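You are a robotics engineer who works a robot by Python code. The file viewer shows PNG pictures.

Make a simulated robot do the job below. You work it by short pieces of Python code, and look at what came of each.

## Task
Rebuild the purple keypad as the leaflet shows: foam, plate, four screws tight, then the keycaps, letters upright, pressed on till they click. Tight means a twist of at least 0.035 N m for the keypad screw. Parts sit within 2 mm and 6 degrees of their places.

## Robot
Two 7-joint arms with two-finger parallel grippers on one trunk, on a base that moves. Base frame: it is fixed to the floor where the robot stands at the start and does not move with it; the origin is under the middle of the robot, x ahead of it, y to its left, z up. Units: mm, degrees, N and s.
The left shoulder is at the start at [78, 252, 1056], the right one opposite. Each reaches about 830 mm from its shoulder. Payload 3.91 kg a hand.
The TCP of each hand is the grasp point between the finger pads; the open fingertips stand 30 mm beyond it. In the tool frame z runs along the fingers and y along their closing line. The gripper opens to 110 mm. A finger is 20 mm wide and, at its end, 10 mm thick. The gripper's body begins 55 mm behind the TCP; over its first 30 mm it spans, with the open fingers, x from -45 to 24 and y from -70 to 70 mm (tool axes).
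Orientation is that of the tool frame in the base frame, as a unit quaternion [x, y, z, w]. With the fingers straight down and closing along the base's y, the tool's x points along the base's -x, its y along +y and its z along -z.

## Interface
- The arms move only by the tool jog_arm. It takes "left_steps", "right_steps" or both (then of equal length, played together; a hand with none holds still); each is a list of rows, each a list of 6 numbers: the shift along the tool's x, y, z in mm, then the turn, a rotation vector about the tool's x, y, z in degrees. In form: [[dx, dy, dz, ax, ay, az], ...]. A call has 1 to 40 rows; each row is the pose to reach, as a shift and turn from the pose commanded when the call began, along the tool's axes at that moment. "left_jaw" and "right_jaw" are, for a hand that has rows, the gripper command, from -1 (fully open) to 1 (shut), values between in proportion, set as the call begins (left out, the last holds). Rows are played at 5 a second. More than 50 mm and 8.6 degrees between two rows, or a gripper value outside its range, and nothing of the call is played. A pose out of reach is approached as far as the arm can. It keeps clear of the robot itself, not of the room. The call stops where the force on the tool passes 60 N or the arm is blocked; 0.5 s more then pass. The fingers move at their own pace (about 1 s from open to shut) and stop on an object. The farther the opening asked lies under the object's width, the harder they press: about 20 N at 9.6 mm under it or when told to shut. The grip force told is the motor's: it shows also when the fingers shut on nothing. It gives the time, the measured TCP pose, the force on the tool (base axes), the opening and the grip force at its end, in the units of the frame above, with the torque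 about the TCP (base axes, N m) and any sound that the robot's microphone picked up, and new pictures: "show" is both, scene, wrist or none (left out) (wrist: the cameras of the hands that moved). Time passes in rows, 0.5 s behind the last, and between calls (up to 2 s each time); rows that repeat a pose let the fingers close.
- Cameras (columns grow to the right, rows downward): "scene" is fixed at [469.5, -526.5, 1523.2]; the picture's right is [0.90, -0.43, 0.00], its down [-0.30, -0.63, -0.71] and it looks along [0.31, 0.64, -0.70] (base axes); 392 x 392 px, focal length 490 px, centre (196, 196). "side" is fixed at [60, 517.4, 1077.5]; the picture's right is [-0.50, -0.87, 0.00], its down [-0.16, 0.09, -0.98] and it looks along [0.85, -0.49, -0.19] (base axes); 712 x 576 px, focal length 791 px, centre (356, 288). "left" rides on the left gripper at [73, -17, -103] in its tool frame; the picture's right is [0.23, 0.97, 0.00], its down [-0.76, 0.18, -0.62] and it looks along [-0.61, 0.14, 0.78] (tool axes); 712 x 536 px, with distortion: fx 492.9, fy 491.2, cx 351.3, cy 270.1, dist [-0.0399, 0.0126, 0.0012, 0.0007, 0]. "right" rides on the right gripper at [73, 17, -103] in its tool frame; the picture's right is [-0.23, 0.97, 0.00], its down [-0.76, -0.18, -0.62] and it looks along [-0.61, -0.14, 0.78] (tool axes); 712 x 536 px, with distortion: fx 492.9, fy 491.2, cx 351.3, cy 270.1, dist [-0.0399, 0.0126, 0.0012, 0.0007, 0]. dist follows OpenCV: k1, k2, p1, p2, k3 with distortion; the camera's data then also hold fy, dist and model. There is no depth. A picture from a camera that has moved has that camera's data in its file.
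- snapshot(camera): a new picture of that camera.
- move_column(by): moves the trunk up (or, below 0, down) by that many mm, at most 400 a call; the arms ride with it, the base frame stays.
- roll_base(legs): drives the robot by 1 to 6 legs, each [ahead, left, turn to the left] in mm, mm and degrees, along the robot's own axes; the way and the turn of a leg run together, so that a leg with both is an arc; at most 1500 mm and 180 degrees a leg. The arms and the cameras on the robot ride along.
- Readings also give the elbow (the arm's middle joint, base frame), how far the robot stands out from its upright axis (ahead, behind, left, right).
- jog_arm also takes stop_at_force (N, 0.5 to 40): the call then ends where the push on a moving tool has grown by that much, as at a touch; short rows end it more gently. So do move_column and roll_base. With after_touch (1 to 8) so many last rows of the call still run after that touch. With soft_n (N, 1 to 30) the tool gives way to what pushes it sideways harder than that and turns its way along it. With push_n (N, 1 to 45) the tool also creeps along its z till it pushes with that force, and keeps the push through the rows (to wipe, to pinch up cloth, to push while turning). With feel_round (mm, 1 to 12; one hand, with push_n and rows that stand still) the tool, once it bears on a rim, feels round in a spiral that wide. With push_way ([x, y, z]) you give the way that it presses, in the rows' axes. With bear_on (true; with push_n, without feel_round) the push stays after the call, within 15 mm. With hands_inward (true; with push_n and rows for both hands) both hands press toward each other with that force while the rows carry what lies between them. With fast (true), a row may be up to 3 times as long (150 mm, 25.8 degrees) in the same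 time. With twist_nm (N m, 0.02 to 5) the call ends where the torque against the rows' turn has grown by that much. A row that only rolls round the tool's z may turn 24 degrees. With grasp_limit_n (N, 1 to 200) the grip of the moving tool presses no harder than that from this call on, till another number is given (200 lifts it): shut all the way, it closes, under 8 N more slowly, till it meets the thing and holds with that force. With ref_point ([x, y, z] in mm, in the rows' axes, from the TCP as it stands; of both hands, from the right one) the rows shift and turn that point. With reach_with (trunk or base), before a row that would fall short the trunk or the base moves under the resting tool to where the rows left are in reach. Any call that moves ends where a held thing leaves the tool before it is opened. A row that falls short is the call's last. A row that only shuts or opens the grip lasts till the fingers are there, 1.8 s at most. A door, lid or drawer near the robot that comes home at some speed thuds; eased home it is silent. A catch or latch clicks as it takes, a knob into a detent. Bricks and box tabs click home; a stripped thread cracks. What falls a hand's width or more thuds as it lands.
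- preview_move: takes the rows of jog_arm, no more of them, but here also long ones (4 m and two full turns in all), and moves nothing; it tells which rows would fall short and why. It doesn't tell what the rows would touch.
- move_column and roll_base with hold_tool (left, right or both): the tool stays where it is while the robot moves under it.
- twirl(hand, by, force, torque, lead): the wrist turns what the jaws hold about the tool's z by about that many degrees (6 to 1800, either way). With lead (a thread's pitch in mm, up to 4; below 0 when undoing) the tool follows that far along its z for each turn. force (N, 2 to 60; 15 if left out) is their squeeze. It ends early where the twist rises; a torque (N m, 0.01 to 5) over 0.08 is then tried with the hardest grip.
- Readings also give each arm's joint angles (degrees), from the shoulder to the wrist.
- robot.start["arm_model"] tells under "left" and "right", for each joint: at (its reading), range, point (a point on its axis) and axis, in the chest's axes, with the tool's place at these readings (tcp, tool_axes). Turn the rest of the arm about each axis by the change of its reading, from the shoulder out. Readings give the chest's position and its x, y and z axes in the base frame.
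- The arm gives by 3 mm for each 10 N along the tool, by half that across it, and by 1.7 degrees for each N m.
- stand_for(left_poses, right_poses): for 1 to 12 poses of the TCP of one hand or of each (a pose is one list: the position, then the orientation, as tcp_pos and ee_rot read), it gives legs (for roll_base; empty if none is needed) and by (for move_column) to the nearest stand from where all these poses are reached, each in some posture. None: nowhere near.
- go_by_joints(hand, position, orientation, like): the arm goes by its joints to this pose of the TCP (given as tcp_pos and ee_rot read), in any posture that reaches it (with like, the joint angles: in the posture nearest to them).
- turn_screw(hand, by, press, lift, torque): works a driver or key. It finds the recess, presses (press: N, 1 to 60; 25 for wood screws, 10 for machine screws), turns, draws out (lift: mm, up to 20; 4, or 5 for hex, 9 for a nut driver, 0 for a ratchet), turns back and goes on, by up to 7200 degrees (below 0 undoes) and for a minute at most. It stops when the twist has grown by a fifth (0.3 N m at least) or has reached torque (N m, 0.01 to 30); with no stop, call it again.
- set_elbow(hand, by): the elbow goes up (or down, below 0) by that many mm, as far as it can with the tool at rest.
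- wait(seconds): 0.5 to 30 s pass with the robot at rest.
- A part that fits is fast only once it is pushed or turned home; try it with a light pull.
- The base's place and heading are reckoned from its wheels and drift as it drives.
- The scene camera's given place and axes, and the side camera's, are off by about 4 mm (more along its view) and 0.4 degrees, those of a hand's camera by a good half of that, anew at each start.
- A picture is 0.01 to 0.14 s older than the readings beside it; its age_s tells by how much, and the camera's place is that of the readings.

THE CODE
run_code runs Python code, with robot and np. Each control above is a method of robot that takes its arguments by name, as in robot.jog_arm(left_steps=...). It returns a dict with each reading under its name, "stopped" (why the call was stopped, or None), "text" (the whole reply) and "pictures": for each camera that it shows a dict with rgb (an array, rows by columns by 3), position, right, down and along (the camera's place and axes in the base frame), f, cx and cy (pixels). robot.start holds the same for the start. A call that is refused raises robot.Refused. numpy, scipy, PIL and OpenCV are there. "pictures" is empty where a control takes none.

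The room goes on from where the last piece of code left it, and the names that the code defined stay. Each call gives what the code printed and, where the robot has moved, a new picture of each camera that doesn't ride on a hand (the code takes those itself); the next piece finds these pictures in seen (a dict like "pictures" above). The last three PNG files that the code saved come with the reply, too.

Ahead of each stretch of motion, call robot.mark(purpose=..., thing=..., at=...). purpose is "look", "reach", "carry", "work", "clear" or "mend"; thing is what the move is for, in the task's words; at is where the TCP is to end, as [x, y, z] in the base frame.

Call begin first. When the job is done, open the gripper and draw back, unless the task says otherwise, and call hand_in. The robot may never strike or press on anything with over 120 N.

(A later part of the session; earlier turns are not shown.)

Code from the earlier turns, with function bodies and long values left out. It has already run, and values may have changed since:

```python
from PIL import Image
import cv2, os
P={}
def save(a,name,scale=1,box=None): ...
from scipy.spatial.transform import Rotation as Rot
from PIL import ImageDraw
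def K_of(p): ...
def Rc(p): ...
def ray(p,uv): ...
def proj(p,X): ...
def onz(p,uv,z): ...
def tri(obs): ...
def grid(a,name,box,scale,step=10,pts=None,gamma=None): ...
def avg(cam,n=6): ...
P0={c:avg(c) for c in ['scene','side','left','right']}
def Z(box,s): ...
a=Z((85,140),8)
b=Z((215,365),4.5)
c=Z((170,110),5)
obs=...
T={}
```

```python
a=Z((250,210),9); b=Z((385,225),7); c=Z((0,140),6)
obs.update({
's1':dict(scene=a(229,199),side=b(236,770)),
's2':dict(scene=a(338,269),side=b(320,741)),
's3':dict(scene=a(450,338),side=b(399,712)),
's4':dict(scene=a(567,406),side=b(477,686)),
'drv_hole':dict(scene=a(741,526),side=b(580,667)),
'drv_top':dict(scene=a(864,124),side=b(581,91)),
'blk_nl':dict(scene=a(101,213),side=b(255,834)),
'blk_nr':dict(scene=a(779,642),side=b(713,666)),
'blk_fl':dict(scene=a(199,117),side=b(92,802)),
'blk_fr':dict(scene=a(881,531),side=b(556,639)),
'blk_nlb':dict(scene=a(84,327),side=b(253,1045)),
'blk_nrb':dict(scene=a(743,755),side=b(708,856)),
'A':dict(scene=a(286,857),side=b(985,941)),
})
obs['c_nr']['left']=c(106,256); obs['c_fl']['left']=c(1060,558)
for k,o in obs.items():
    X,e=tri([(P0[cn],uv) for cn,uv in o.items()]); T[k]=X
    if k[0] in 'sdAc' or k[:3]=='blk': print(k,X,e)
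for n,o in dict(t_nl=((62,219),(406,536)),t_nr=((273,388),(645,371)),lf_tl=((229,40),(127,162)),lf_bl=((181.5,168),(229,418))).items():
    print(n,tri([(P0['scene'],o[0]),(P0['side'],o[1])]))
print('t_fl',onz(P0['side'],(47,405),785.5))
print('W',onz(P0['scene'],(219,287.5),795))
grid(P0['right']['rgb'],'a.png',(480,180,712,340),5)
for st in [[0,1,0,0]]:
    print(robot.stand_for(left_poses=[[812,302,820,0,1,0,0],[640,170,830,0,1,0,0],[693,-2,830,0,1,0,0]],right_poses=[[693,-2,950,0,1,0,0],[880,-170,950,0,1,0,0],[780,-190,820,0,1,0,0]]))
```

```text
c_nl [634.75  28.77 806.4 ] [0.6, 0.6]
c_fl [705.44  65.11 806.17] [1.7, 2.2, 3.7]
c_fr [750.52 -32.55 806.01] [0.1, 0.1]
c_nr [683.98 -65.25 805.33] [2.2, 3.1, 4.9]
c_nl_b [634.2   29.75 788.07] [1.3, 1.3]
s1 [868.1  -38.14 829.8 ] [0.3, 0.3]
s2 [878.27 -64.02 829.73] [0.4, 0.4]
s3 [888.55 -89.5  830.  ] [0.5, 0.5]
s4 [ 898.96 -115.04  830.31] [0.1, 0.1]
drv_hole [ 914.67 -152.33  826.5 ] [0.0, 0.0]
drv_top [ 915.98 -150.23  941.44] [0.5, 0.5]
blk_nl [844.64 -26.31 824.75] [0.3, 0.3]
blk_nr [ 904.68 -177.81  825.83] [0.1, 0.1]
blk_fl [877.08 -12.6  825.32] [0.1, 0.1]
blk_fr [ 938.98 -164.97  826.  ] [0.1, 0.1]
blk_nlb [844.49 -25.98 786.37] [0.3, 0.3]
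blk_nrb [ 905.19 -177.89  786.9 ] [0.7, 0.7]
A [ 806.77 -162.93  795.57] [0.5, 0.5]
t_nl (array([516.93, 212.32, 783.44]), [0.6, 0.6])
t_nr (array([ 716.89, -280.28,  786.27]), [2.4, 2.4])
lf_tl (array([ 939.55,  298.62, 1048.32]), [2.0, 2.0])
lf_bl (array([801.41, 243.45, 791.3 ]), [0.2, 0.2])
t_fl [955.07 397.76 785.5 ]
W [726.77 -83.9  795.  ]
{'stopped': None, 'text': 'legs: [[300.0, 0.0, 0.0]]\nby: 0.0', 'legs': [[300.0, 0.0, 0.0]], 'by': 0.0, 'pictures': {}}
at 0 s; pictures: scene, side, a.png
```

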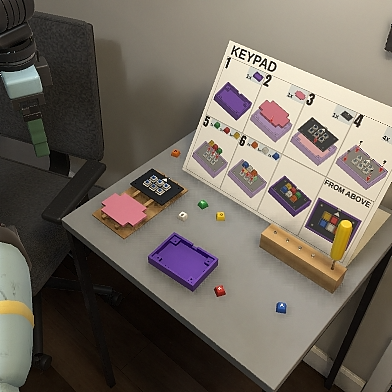

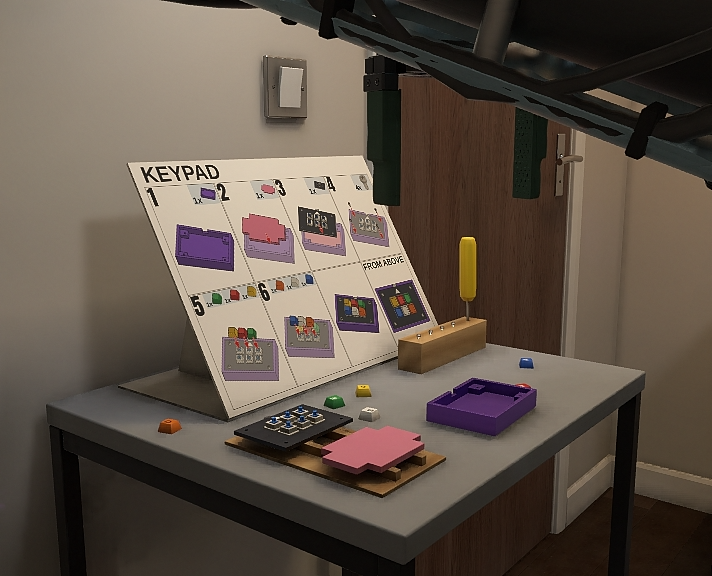

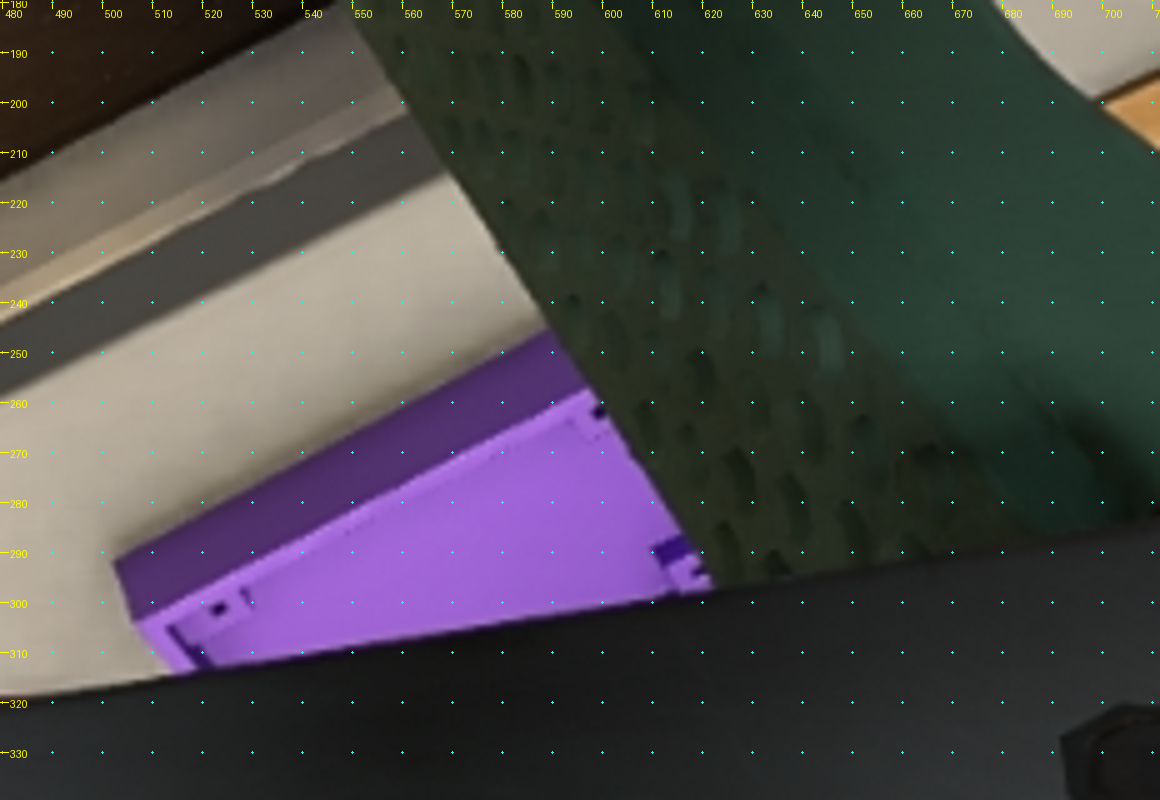

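```python
for uv in [(85,270),(0,205),(30,370)]:
    print('box',[onz(P0['right'],uv,z) for z in (0,200,400)])
print('leg nr',onz(P0['right'],(338,102),0),'leg nl',onz(P0['scene'],(112,385),0),'chair wheel',onz(P0['scene'],(43,362),30),onz(P0['left'],(480,48),30))
AM=robot.start['arm_model']
from scipy.optimize import least_squares
def fk(hand,q,cp,ca,elbow=False):
    m=AM[hand]; R=np.eye(3); t=np.zeros(3); el=None
    for i in range(7):
        p=np.array(m['point'][i]); ax=np.array(m['axis'][i]); ax=ax/np.linalg.norm(ax)
        if i==3: el=R@p+t
        Ri=Rot.from_rotvec(ax*np.radians(q[i]-m['at'][i])).as_matrix()
        t=t+R@(p-Ri@p); R=R@Ri
    C=np.array(ca).T
    pos=np.array(cp)+C@(R@np.array(m['tcp'])+t)
    return (pos,C@R@TA[hand],np.array(cp)+C@el)
S0=robot.start
TA={h:np.array(AM[h]['tool_axes']).T for h in AM}
for h in AM: print(fk(h,S0[h+'_joint angles'],S0['chest position'],S0['chest axes']))
def Rz(d): return Rot.from_euler('z',d,degrees=True).as_matrix()
RD=np.diag([-1.,1,-1])
def Rt(yaw): return Rz(yaw)@RD
def ik(hand,pos,R,cp,ca):
    m=AM[hand]; lo,hi=np.array(m['range']).T; mid=(lo+hi)/2; hw=(hi-lo)/2
    def f(q):
        p,Rr,_=fk(hand,q,cp,ca)
        return np.r_[p-pos,200*Rot.from_matrix(Rr@R.T).as_rotvec(),1.0*((q-mid)/hw)**4]
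    s=least_squares(f,np.array(m['at']),bounds=(lo,hi))
    return s.x,np.linalg.norm(s.fun[:6]),fk(hand,s.x,cp,ca)[2]
U=np.array([np.cos(np.radians(22)),np.sin(np.radians(22)),0]);V=np.array([-U[1],U[0],0])
bp=190*U-263*V
cp=bp+Rz(22)@np.array([62,0,1067.2]); ca=(Rz(22)@np.array(S0['chest axes']).T).T
print(bp)
for h,p,y in [('left',[639,169,832],22),('left',[639,169,832],-68),('left',[639,169,832],112),('left',[693,-2,836],26),('left',[693,-2,836],-64),('left',[693,-2,836],116),('left',[812,302,820],30),('left',[812,302,820],-60),('left',[815,77,820],-10),('left',[807,-163,820],-40),('left',[898,-115,855],22),('right',[915,-152,920],22),('right',[915,-152,1000],22),('right',[868,-38,855],22),('right',[868,-38,855],112),('right',[693,-2,836],116),('right',[693,-2,836],26),('right',[693,-2,930],26),('right',[807,-163,820],60)]:
    print(h,p,y,*ik(h,np.array(p,float),Rt(y),cp,ca))
```

```text
box [array([ 1042.09, -1134.19,     0.  ]), array([ 919.07, -962.3 ,  200.  ]), array([ 796.05, -790.4 ,  400.  ])]
box [array([  780.52, -1240.37,     0.  ]), array([  702.62, -1050.15,   200.  ]), array([ 624.73, -859.94,  400.  ])]
box [array([ 1414.88, -1595.85,     0.  ]), array([ 1227.55, -1344.31,   200.  ]), array([ 1040.22, -1092.77,   400.  ])]
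leg nr [ 721.15 -261.32   -0.  ] leg nl [527.61 215.39   0.  ] chair wheel [349.52 370.05  30.  ] [650.09 496.68  30.  ]
(array([ 513.41,  178.59, 1057.89]), array([[-1., -0., -0.],
       [-0.,  1., -0.],
       [ 0., -0., -1.]]), array([ 341.49,  423.25, 1171.74]))
(array([ 403.86, -156.28, 1057.76]), array([[-1.,  0., -0.],
       [ 0.,  1.,  0.],
       [ 0.,  0., -1.]]), array([ 350.71, -434.15, 1124.39]))
[ 274.69 -172.67    0.  ]
left [639, 169, 832] 22 [123.43  43.64 -97.15 115.    87.75 -83.79  71.45] 0.0010864068786429577 [ 417.76  381.42 1056.42]
left [639, 169, 832] -68 [123.43  43.65 -97.15 115.    87.76 -83.78 -18.56] 0.0010796860489207145 [ 417.74  381.43 1056.44]
left [639, 169, 832] 112 [122.12  43.75 -95.57 115.    87.19 -84.8  161.39] 0.006458713994363503 [ 417.26  381.65 1051.31]
left [693, -2, 836] 26 [125.36  14.09 -98.24 101.88  91.07 -82.04  91.52] 0.001106606901468643 [ 539.62  262.51 1067.96]
left [693, -2, 836] -64 [125.35  14.1  -98.23 101.88  91.06 -82.05   1.52] 0.0011026280008536592 [ 539.6   262.54 1067.91]
left [693, -2, 836] 116 [ 153.3     1.41 -130.02  101.87  120.18  -50.45  172.  ] 0.019387412193493235 [ 533.73  187.9  1209.94]
left [812, 302, 820] 30 [119.59  24.22 -93.32  53.24  90.52 -84.71  37.07] 0.0013231648051414532 [ 504.74  309.89 1038.07]
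left [812, 302, 820] -60 [119.59  24.23 -93.32  53.24  90.52 -84.71 -52.93] 0.0013243758870496794 [ 504.73  309.91 1038.07]
left [815, 77, 820] -10 [121.08   9.16 -96.17  68.22  90.99 -83.48  27.08] 0.0014969279373409888 [ 553.39  237.13 1044.34]
left [807, -163, 820] -40 [116.28 -23.   -90.02  48.67  83.97 -87.58   9.77] 2.108284067665173 [ 583.93   54.05 1023.94]
left [898, -115, 855] 22 [121.16 -23.   -89.99  33.07  88.14 -82.53  56.13] 34.11076349782858 [ 585.51   54.69 1049.01]
right [915, -152, 920] 22 [ 133.32   34.96  -97.78   80.88  -81.1    89.83 -134.69] 0.0026616090707407376 [ 769.23 -424.03 1106.29]
right [915, -152, 1000] 22 [ 141.79   32.92  -98.15   76.39  -74.96   96.11 -136.87] 0.0038047675180979844 [ 760.7  -416.23 1149.54]
right [868, -38, 855] 22 [ 126.41   19.06  -98.28   75.07  -84.69   84.14 -124.52] 0.001738431823651037 [ 772.65 -330.15 1073.6 ]
right [868, -38, 855] 112 [ 153.81   11.41 -138.59  102.19  -90.01   42.49 -172.  ] 93.98065699597225 [ 732.22 -309.58 1208.22]
right [693, -2, 836] 116 [ 134.23   11.66 -107.84  108.12  -90.     72.4  -172.  ] 34.42754878319265 [ 759.88 -290.77 1114.28]
right [693, -2, 836] 26 [126.29  13.45 -99.27 101.45 -88.14  81.05 -96.43] 0.001001002098028431 [ 766.55 -298.08 1072.82]
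right [693, -2, 930] 26 [136.47  13.83 -94.69 100.59 -77.    86.28 -98.22] 0.001554510146644214 [ 759.   -303.22 1133.17]
right [807, -163, 820] 60 [ 123.15   42.49  -98.75  107.96  -92.22   81.91 -152.4 ] 0.003920144549577621 [ 764.39 -465.45 1054.39]
at 0 s; pictures: none, as the robot has not moved
```

```python
bp=170*U-263*V
robot.mark(purpose='reach',thing='foam',at=list(bp+Rz(22)@np.array([513,178,1058.])))
r=robot.roll_base(legs=[[218,-227,22]])
print(r['text'])
P1={c:avg(c) for c in ['left','right']}; S1=r
for h in AM: print(fk(h,r[h+'_joint angles'],r['chest position'],r['chest axes'])[0],P1[h]['position'])
save(P1['left']['rgb'],'l.png',1.5);save(P1['right']['rgb'],'r.png',1.5)
```

```text
time_s: 2.9
left_tcp_pos: [666.1, 171.0, 1059.5]
left_ee_rot: [-0.193, 0.981, 0.0, 0.0]
left_force: [1.3, 0.5, 0.0]
left_torque: [-0.04, 0.0, 0.03]
left_opening: 110.1
left_grasp_force: 0.0
left_joint angles: [146.3, 36.0, -89.9, 94.0, 110.5, -102.4, 60.4]
left_elbow: [415.6, 331.6, 1174.7]
right_tcp_pos: [691.6, -180.7, 1057.3]
right_ee_rot: [-0.192, 0.981, 0.0, 0.0]
right_force: [-0.8, -0.2, -0.5]
right_torque: [-0.01, 0.01, 0.0]
right_opening: 110.1
right_grasp_force: 0.1
right_joint angles: [134.3, 37.8, -67.6, 116.3, -67.2, 111.5, -95.2]
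right_elbow: [748.6, -457.9, 1125.9]
trunk travel left (down, up): [-319.0, 196.0]
robot x, y, heading: [260.5, -187.1, 22.1]
stands out: [563.0, 312.0, 489.0, 507.0]
chest position: [315.7, -164.3, 1067.2]
chest axes: [[0.7797, 0.3187, -0.5391], [-0.3782, 0.9257, 0.0002], [0.4991, 0.2037, 0.8423]]
[ 666.02  171.86 1057.78] [ 605.3  127.3 1160.9]
[ 691.25 -179.57 1057.62] [ 616.3 -191.4 1159.9]
at 3 s; pictures: scene, side, l.png, r.png
```

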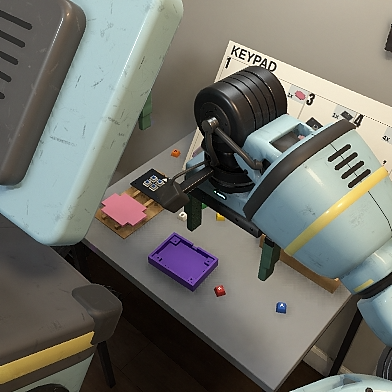

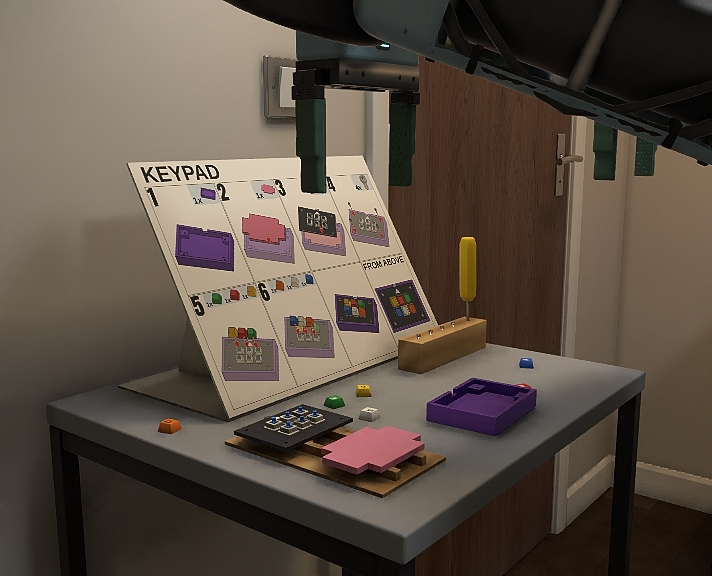

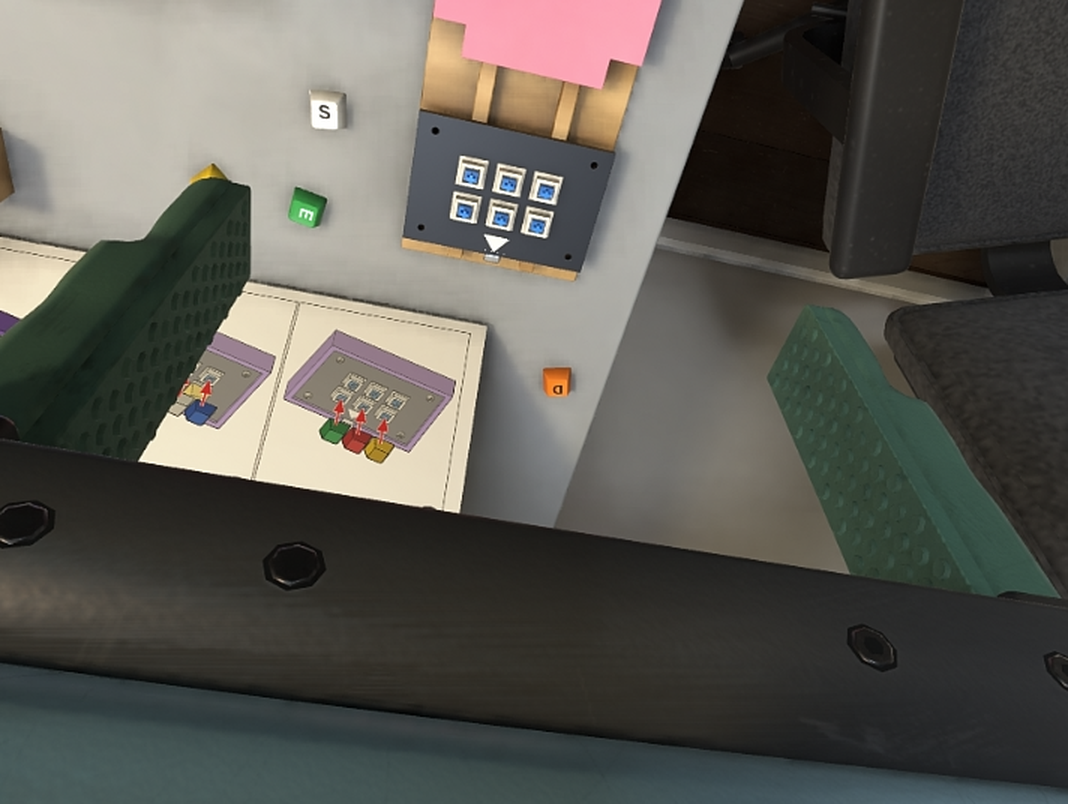

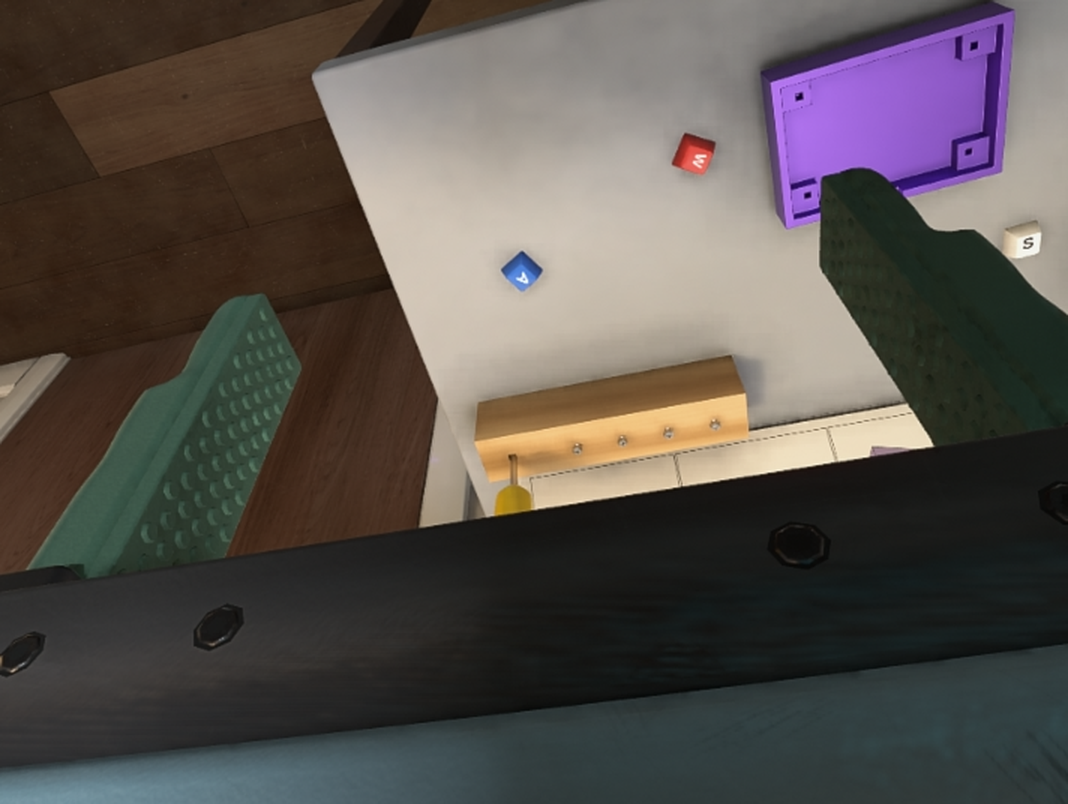

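```python
grid(P1['right']['rgb'],'a.png',(435,0,705,180),5)
grid(P1['right']['rgb'],'b.png',(305,155,515,350),6)
grid(P1['left']['rgb'],'c.png',(180,0,450,275),5)
```

```text
at 3 s; pictures: a.png, b.png, c.png
```

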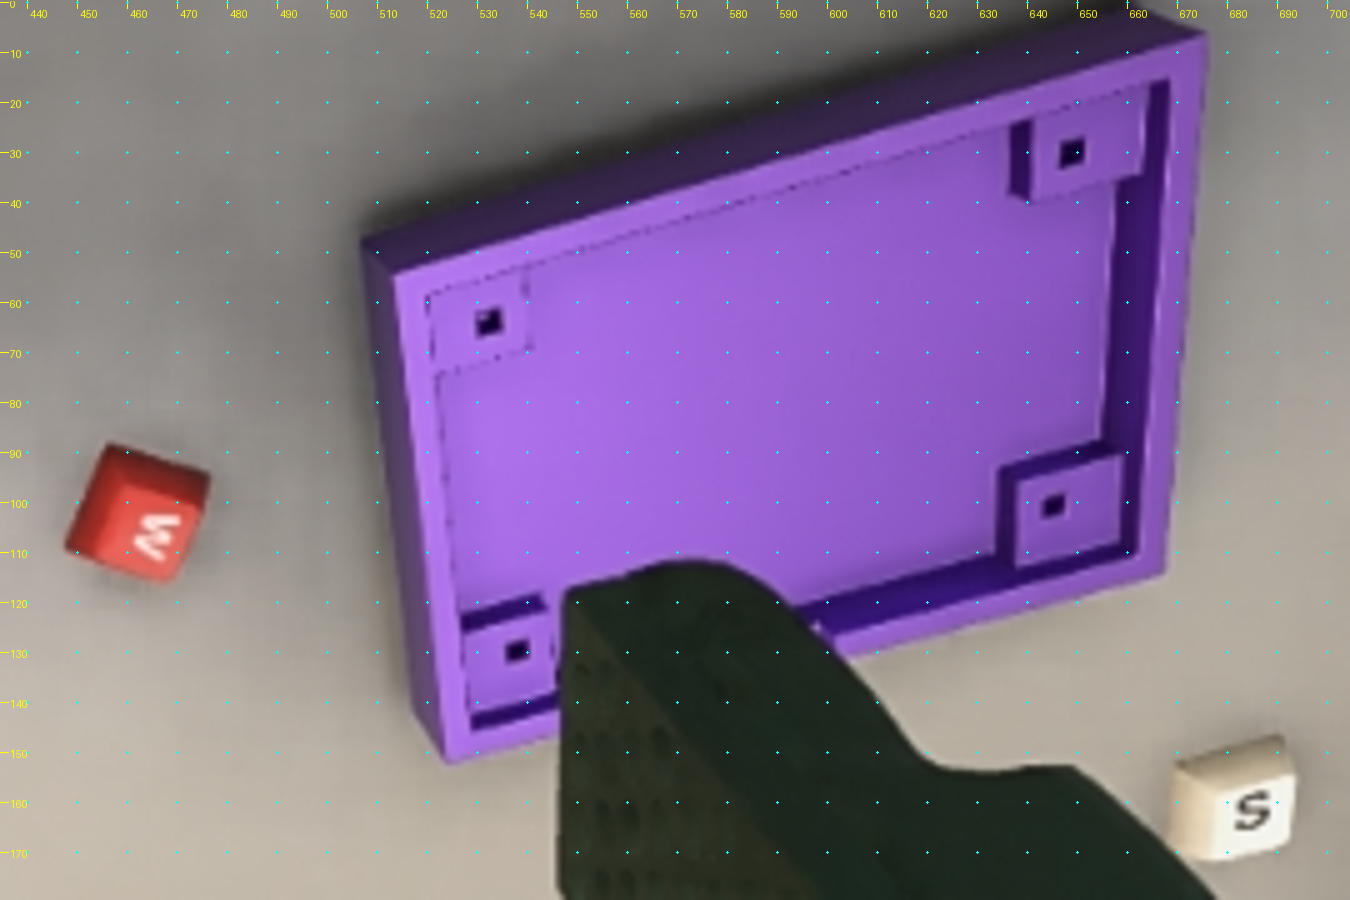

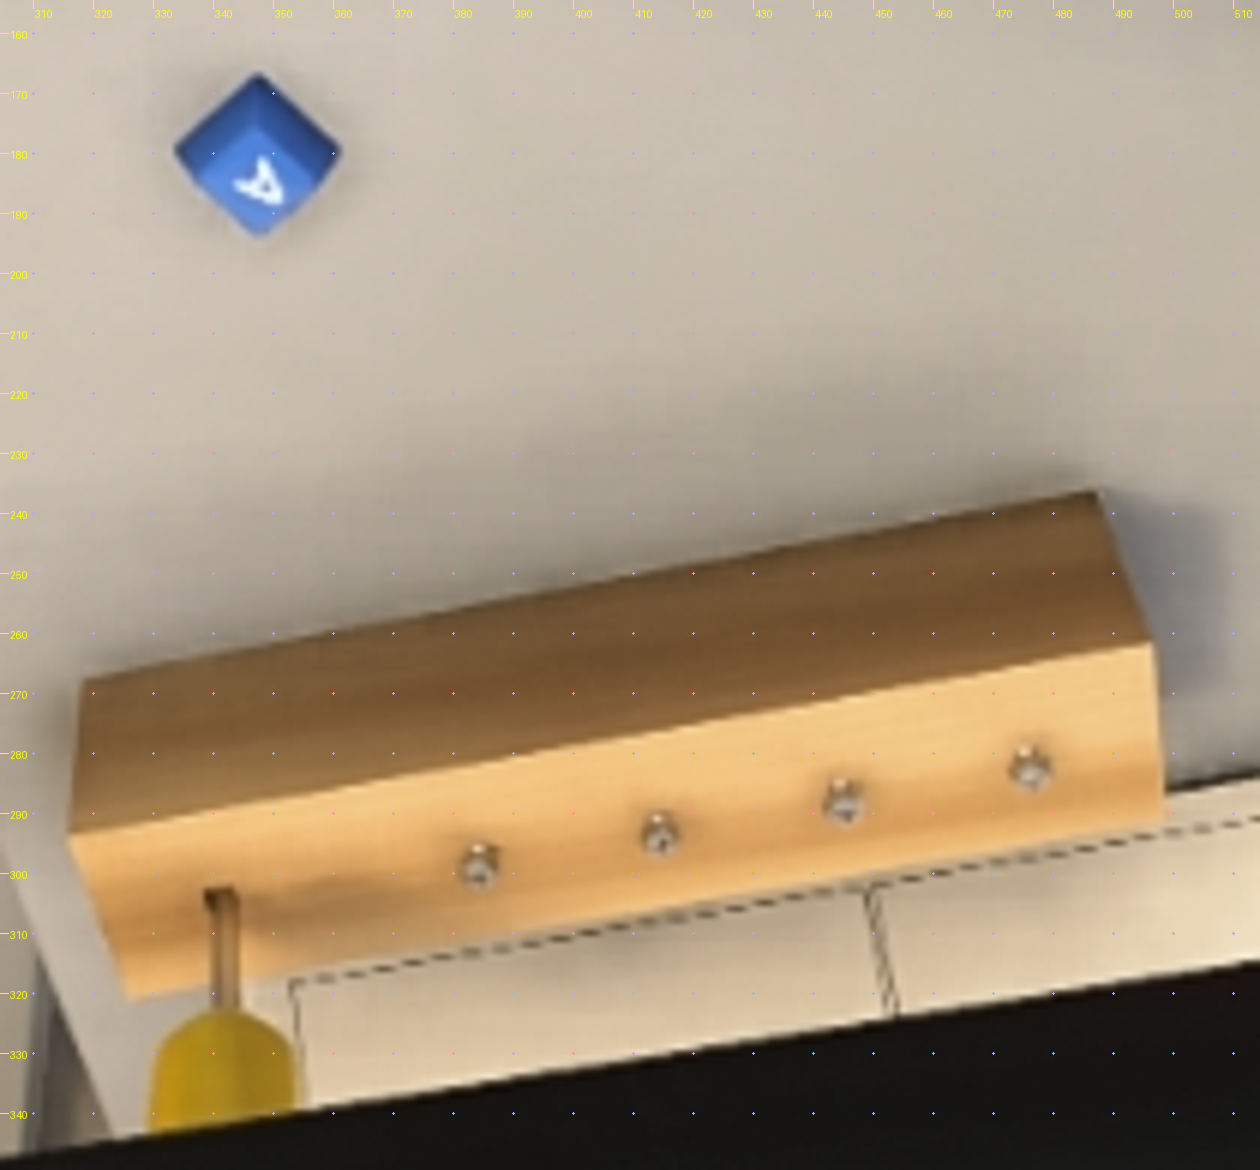

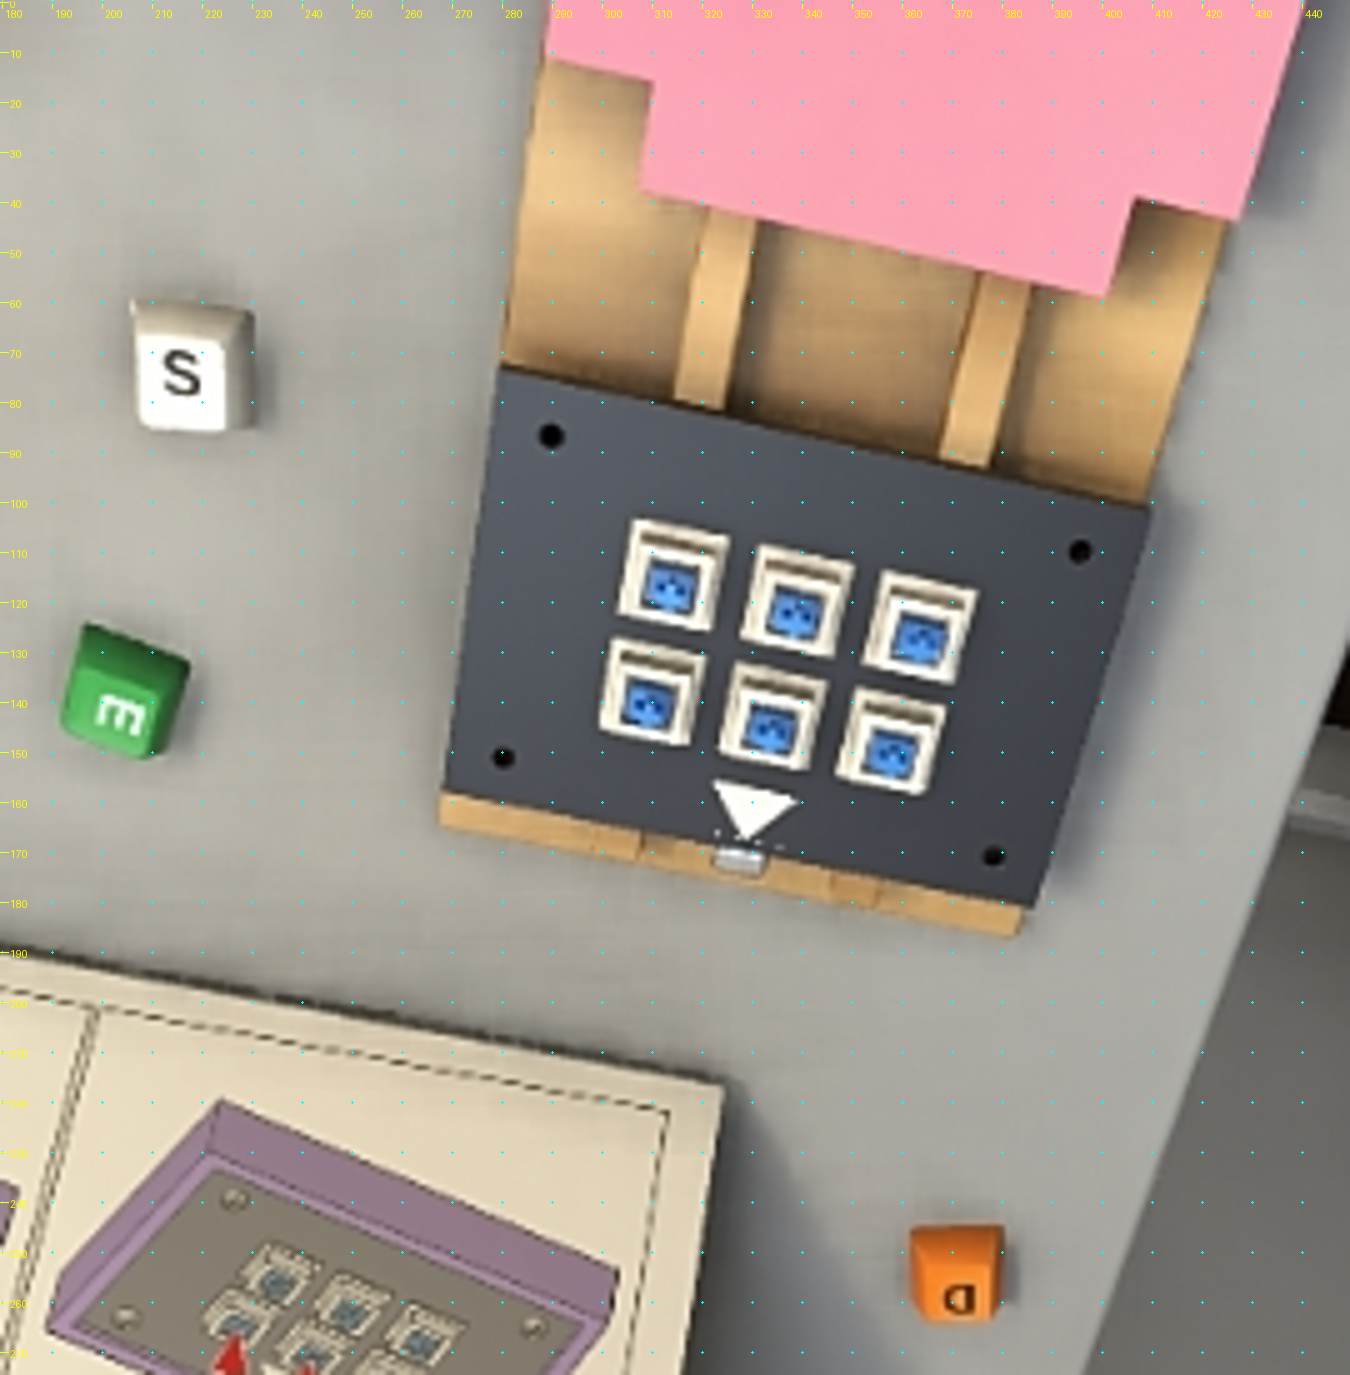

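```python
CM={'left':dict(t=np.array([73,-17,-103.])),'right':dict(t=np.array([73,17,-103.]))}
for h in CM:
    Rs=[]
    for Pp,S in ((P0,S0),(P1,S1)):
        Rtool=Rot.from_quat(S[h+'_ee_rot']).as_matrix(); Rs.append(Rtool.T@Rc(Pp[h]).T)
        print(h,np.round(Rs[-1].T,4).tolist())
# nominal mount: looks at tool point (0,0,z0)
def nomR(t,ang):
    d=-np.array([t[0],t[1],0]);d/=np.linalg.norm(d)
    al=d*np.sin(ang)+np.array([0,0,1])*np.cos(ang); dn=d*np.cos(ang)-np.array([0,0,1])*np.sin(ang)
    return np.array([np.cross(dn,al),dn,al]).T
for h in CM:
    CM[h]['R']=nomR(CM[h]['t'],np.arccos(0.7827)); print(np.round(CM[h]['R'].T,4).tolist())
def toolcam(h,R=None,t=None):
    R=CM[h]['R'] if R is None else R; t=CM[h]['t'] if t is None else t
    p={k:P0[h][k] for k in ('f','fy','cx','cy','dist')}; p.update(position=t,right=R[:,0],down=R[:,1],along=R[:,2]); return p
tips=[(x,y,z) for x in(-10,10) for y in(-55,55) for z in (30,20,10,0)]
def montage(names,out):
    ims=[Image.open(n).convert('RGB') for n in names]; W=sum(i.width for i in ims);H=max(i.height for i in ims)
    m=Image.new('RGB',(W,H));x=0
    for i in ims: m.paste(i,(x,0));x+=i.width
    m.save(out)
grid(P1['left']['rgb'],'t1.bmp',(90,100,210,240),6,pts=proj(toolcam('left'),tips),gamma=.6)
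grid(P1['left']['rgb'],'t2.bmp',(490,185,610,325),6,pts=proj(toolcam('left'),tips),gamma=.6)
montage(['t1.bmp','t2.bmp'],'a.png')
grid(P1['right']['rgb'],'t1.bmp',(100,180,220,320),6,pts=proj(toolcam('right'),tips),gamma=.6)
grid(P1['right']['rgb'],'t2.bmp',(520,95,640,235),6,pts=proj(toolcam('right'),tips),gamma=.6)
montage(['t1.bmp','t2.bmp'],'b.png')
P1['side']=avg('side');P1['scene']=avg('scene')
pts=[]
for h in AM:
    p,R,_=fk(h,S1[h+'_joint angles'],S1['chest position'],S1['chest axes'])
    pts+=list(proj(P1['side'],[p+R@np.array([x,y,30]) for x in(-10,10) for y in(-65,-55,55,65)]))
grid(P1['side']['rgb'],'t1.bmp',(285,80,425,210),6,pts=pts,gamma=.6)
grid(P1['side']['rgb'],'t2.bmp',(580,80,670,210),6,pts=pts,gamma=.6)
montage(['t1.bmp','t2.bmp'],'c.png')
```

```text
left [[0.227, 0.9739, 0.0005], [-0.7621, 0.1779, -0.6225], [-0.6064, 0.141, 0.7826]]
left [[0.2265, 0.974, 0.0001], [-0.7622, 0.1773, -0.6225], [-0.6064, 0.141, 0.7826]]
right [[-0.2243, 0.9745, -0.0005], [-0.7617, -0.1756, -0.6236], [-0.6078, -0.1395, 0.7817]]
right [[-0.224, 0.9746, 0.0007], [-0.7617, -0.1746, -0.624], [-0.608, -0.1403, 0.7815]]
[[0.2268, 0.9739, 0.0], [-0.7623, 0.1775, -0.6224], [-0.6062, 0.1412, 0.7827]]
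[[-0.2268, 0.9739, 0.0], [-0.7623, -0.1775, -0.6224], [-0.6062, -0.1412, 0.7827]]
at 3 s; pictures: a.png, b.png, c.png
```

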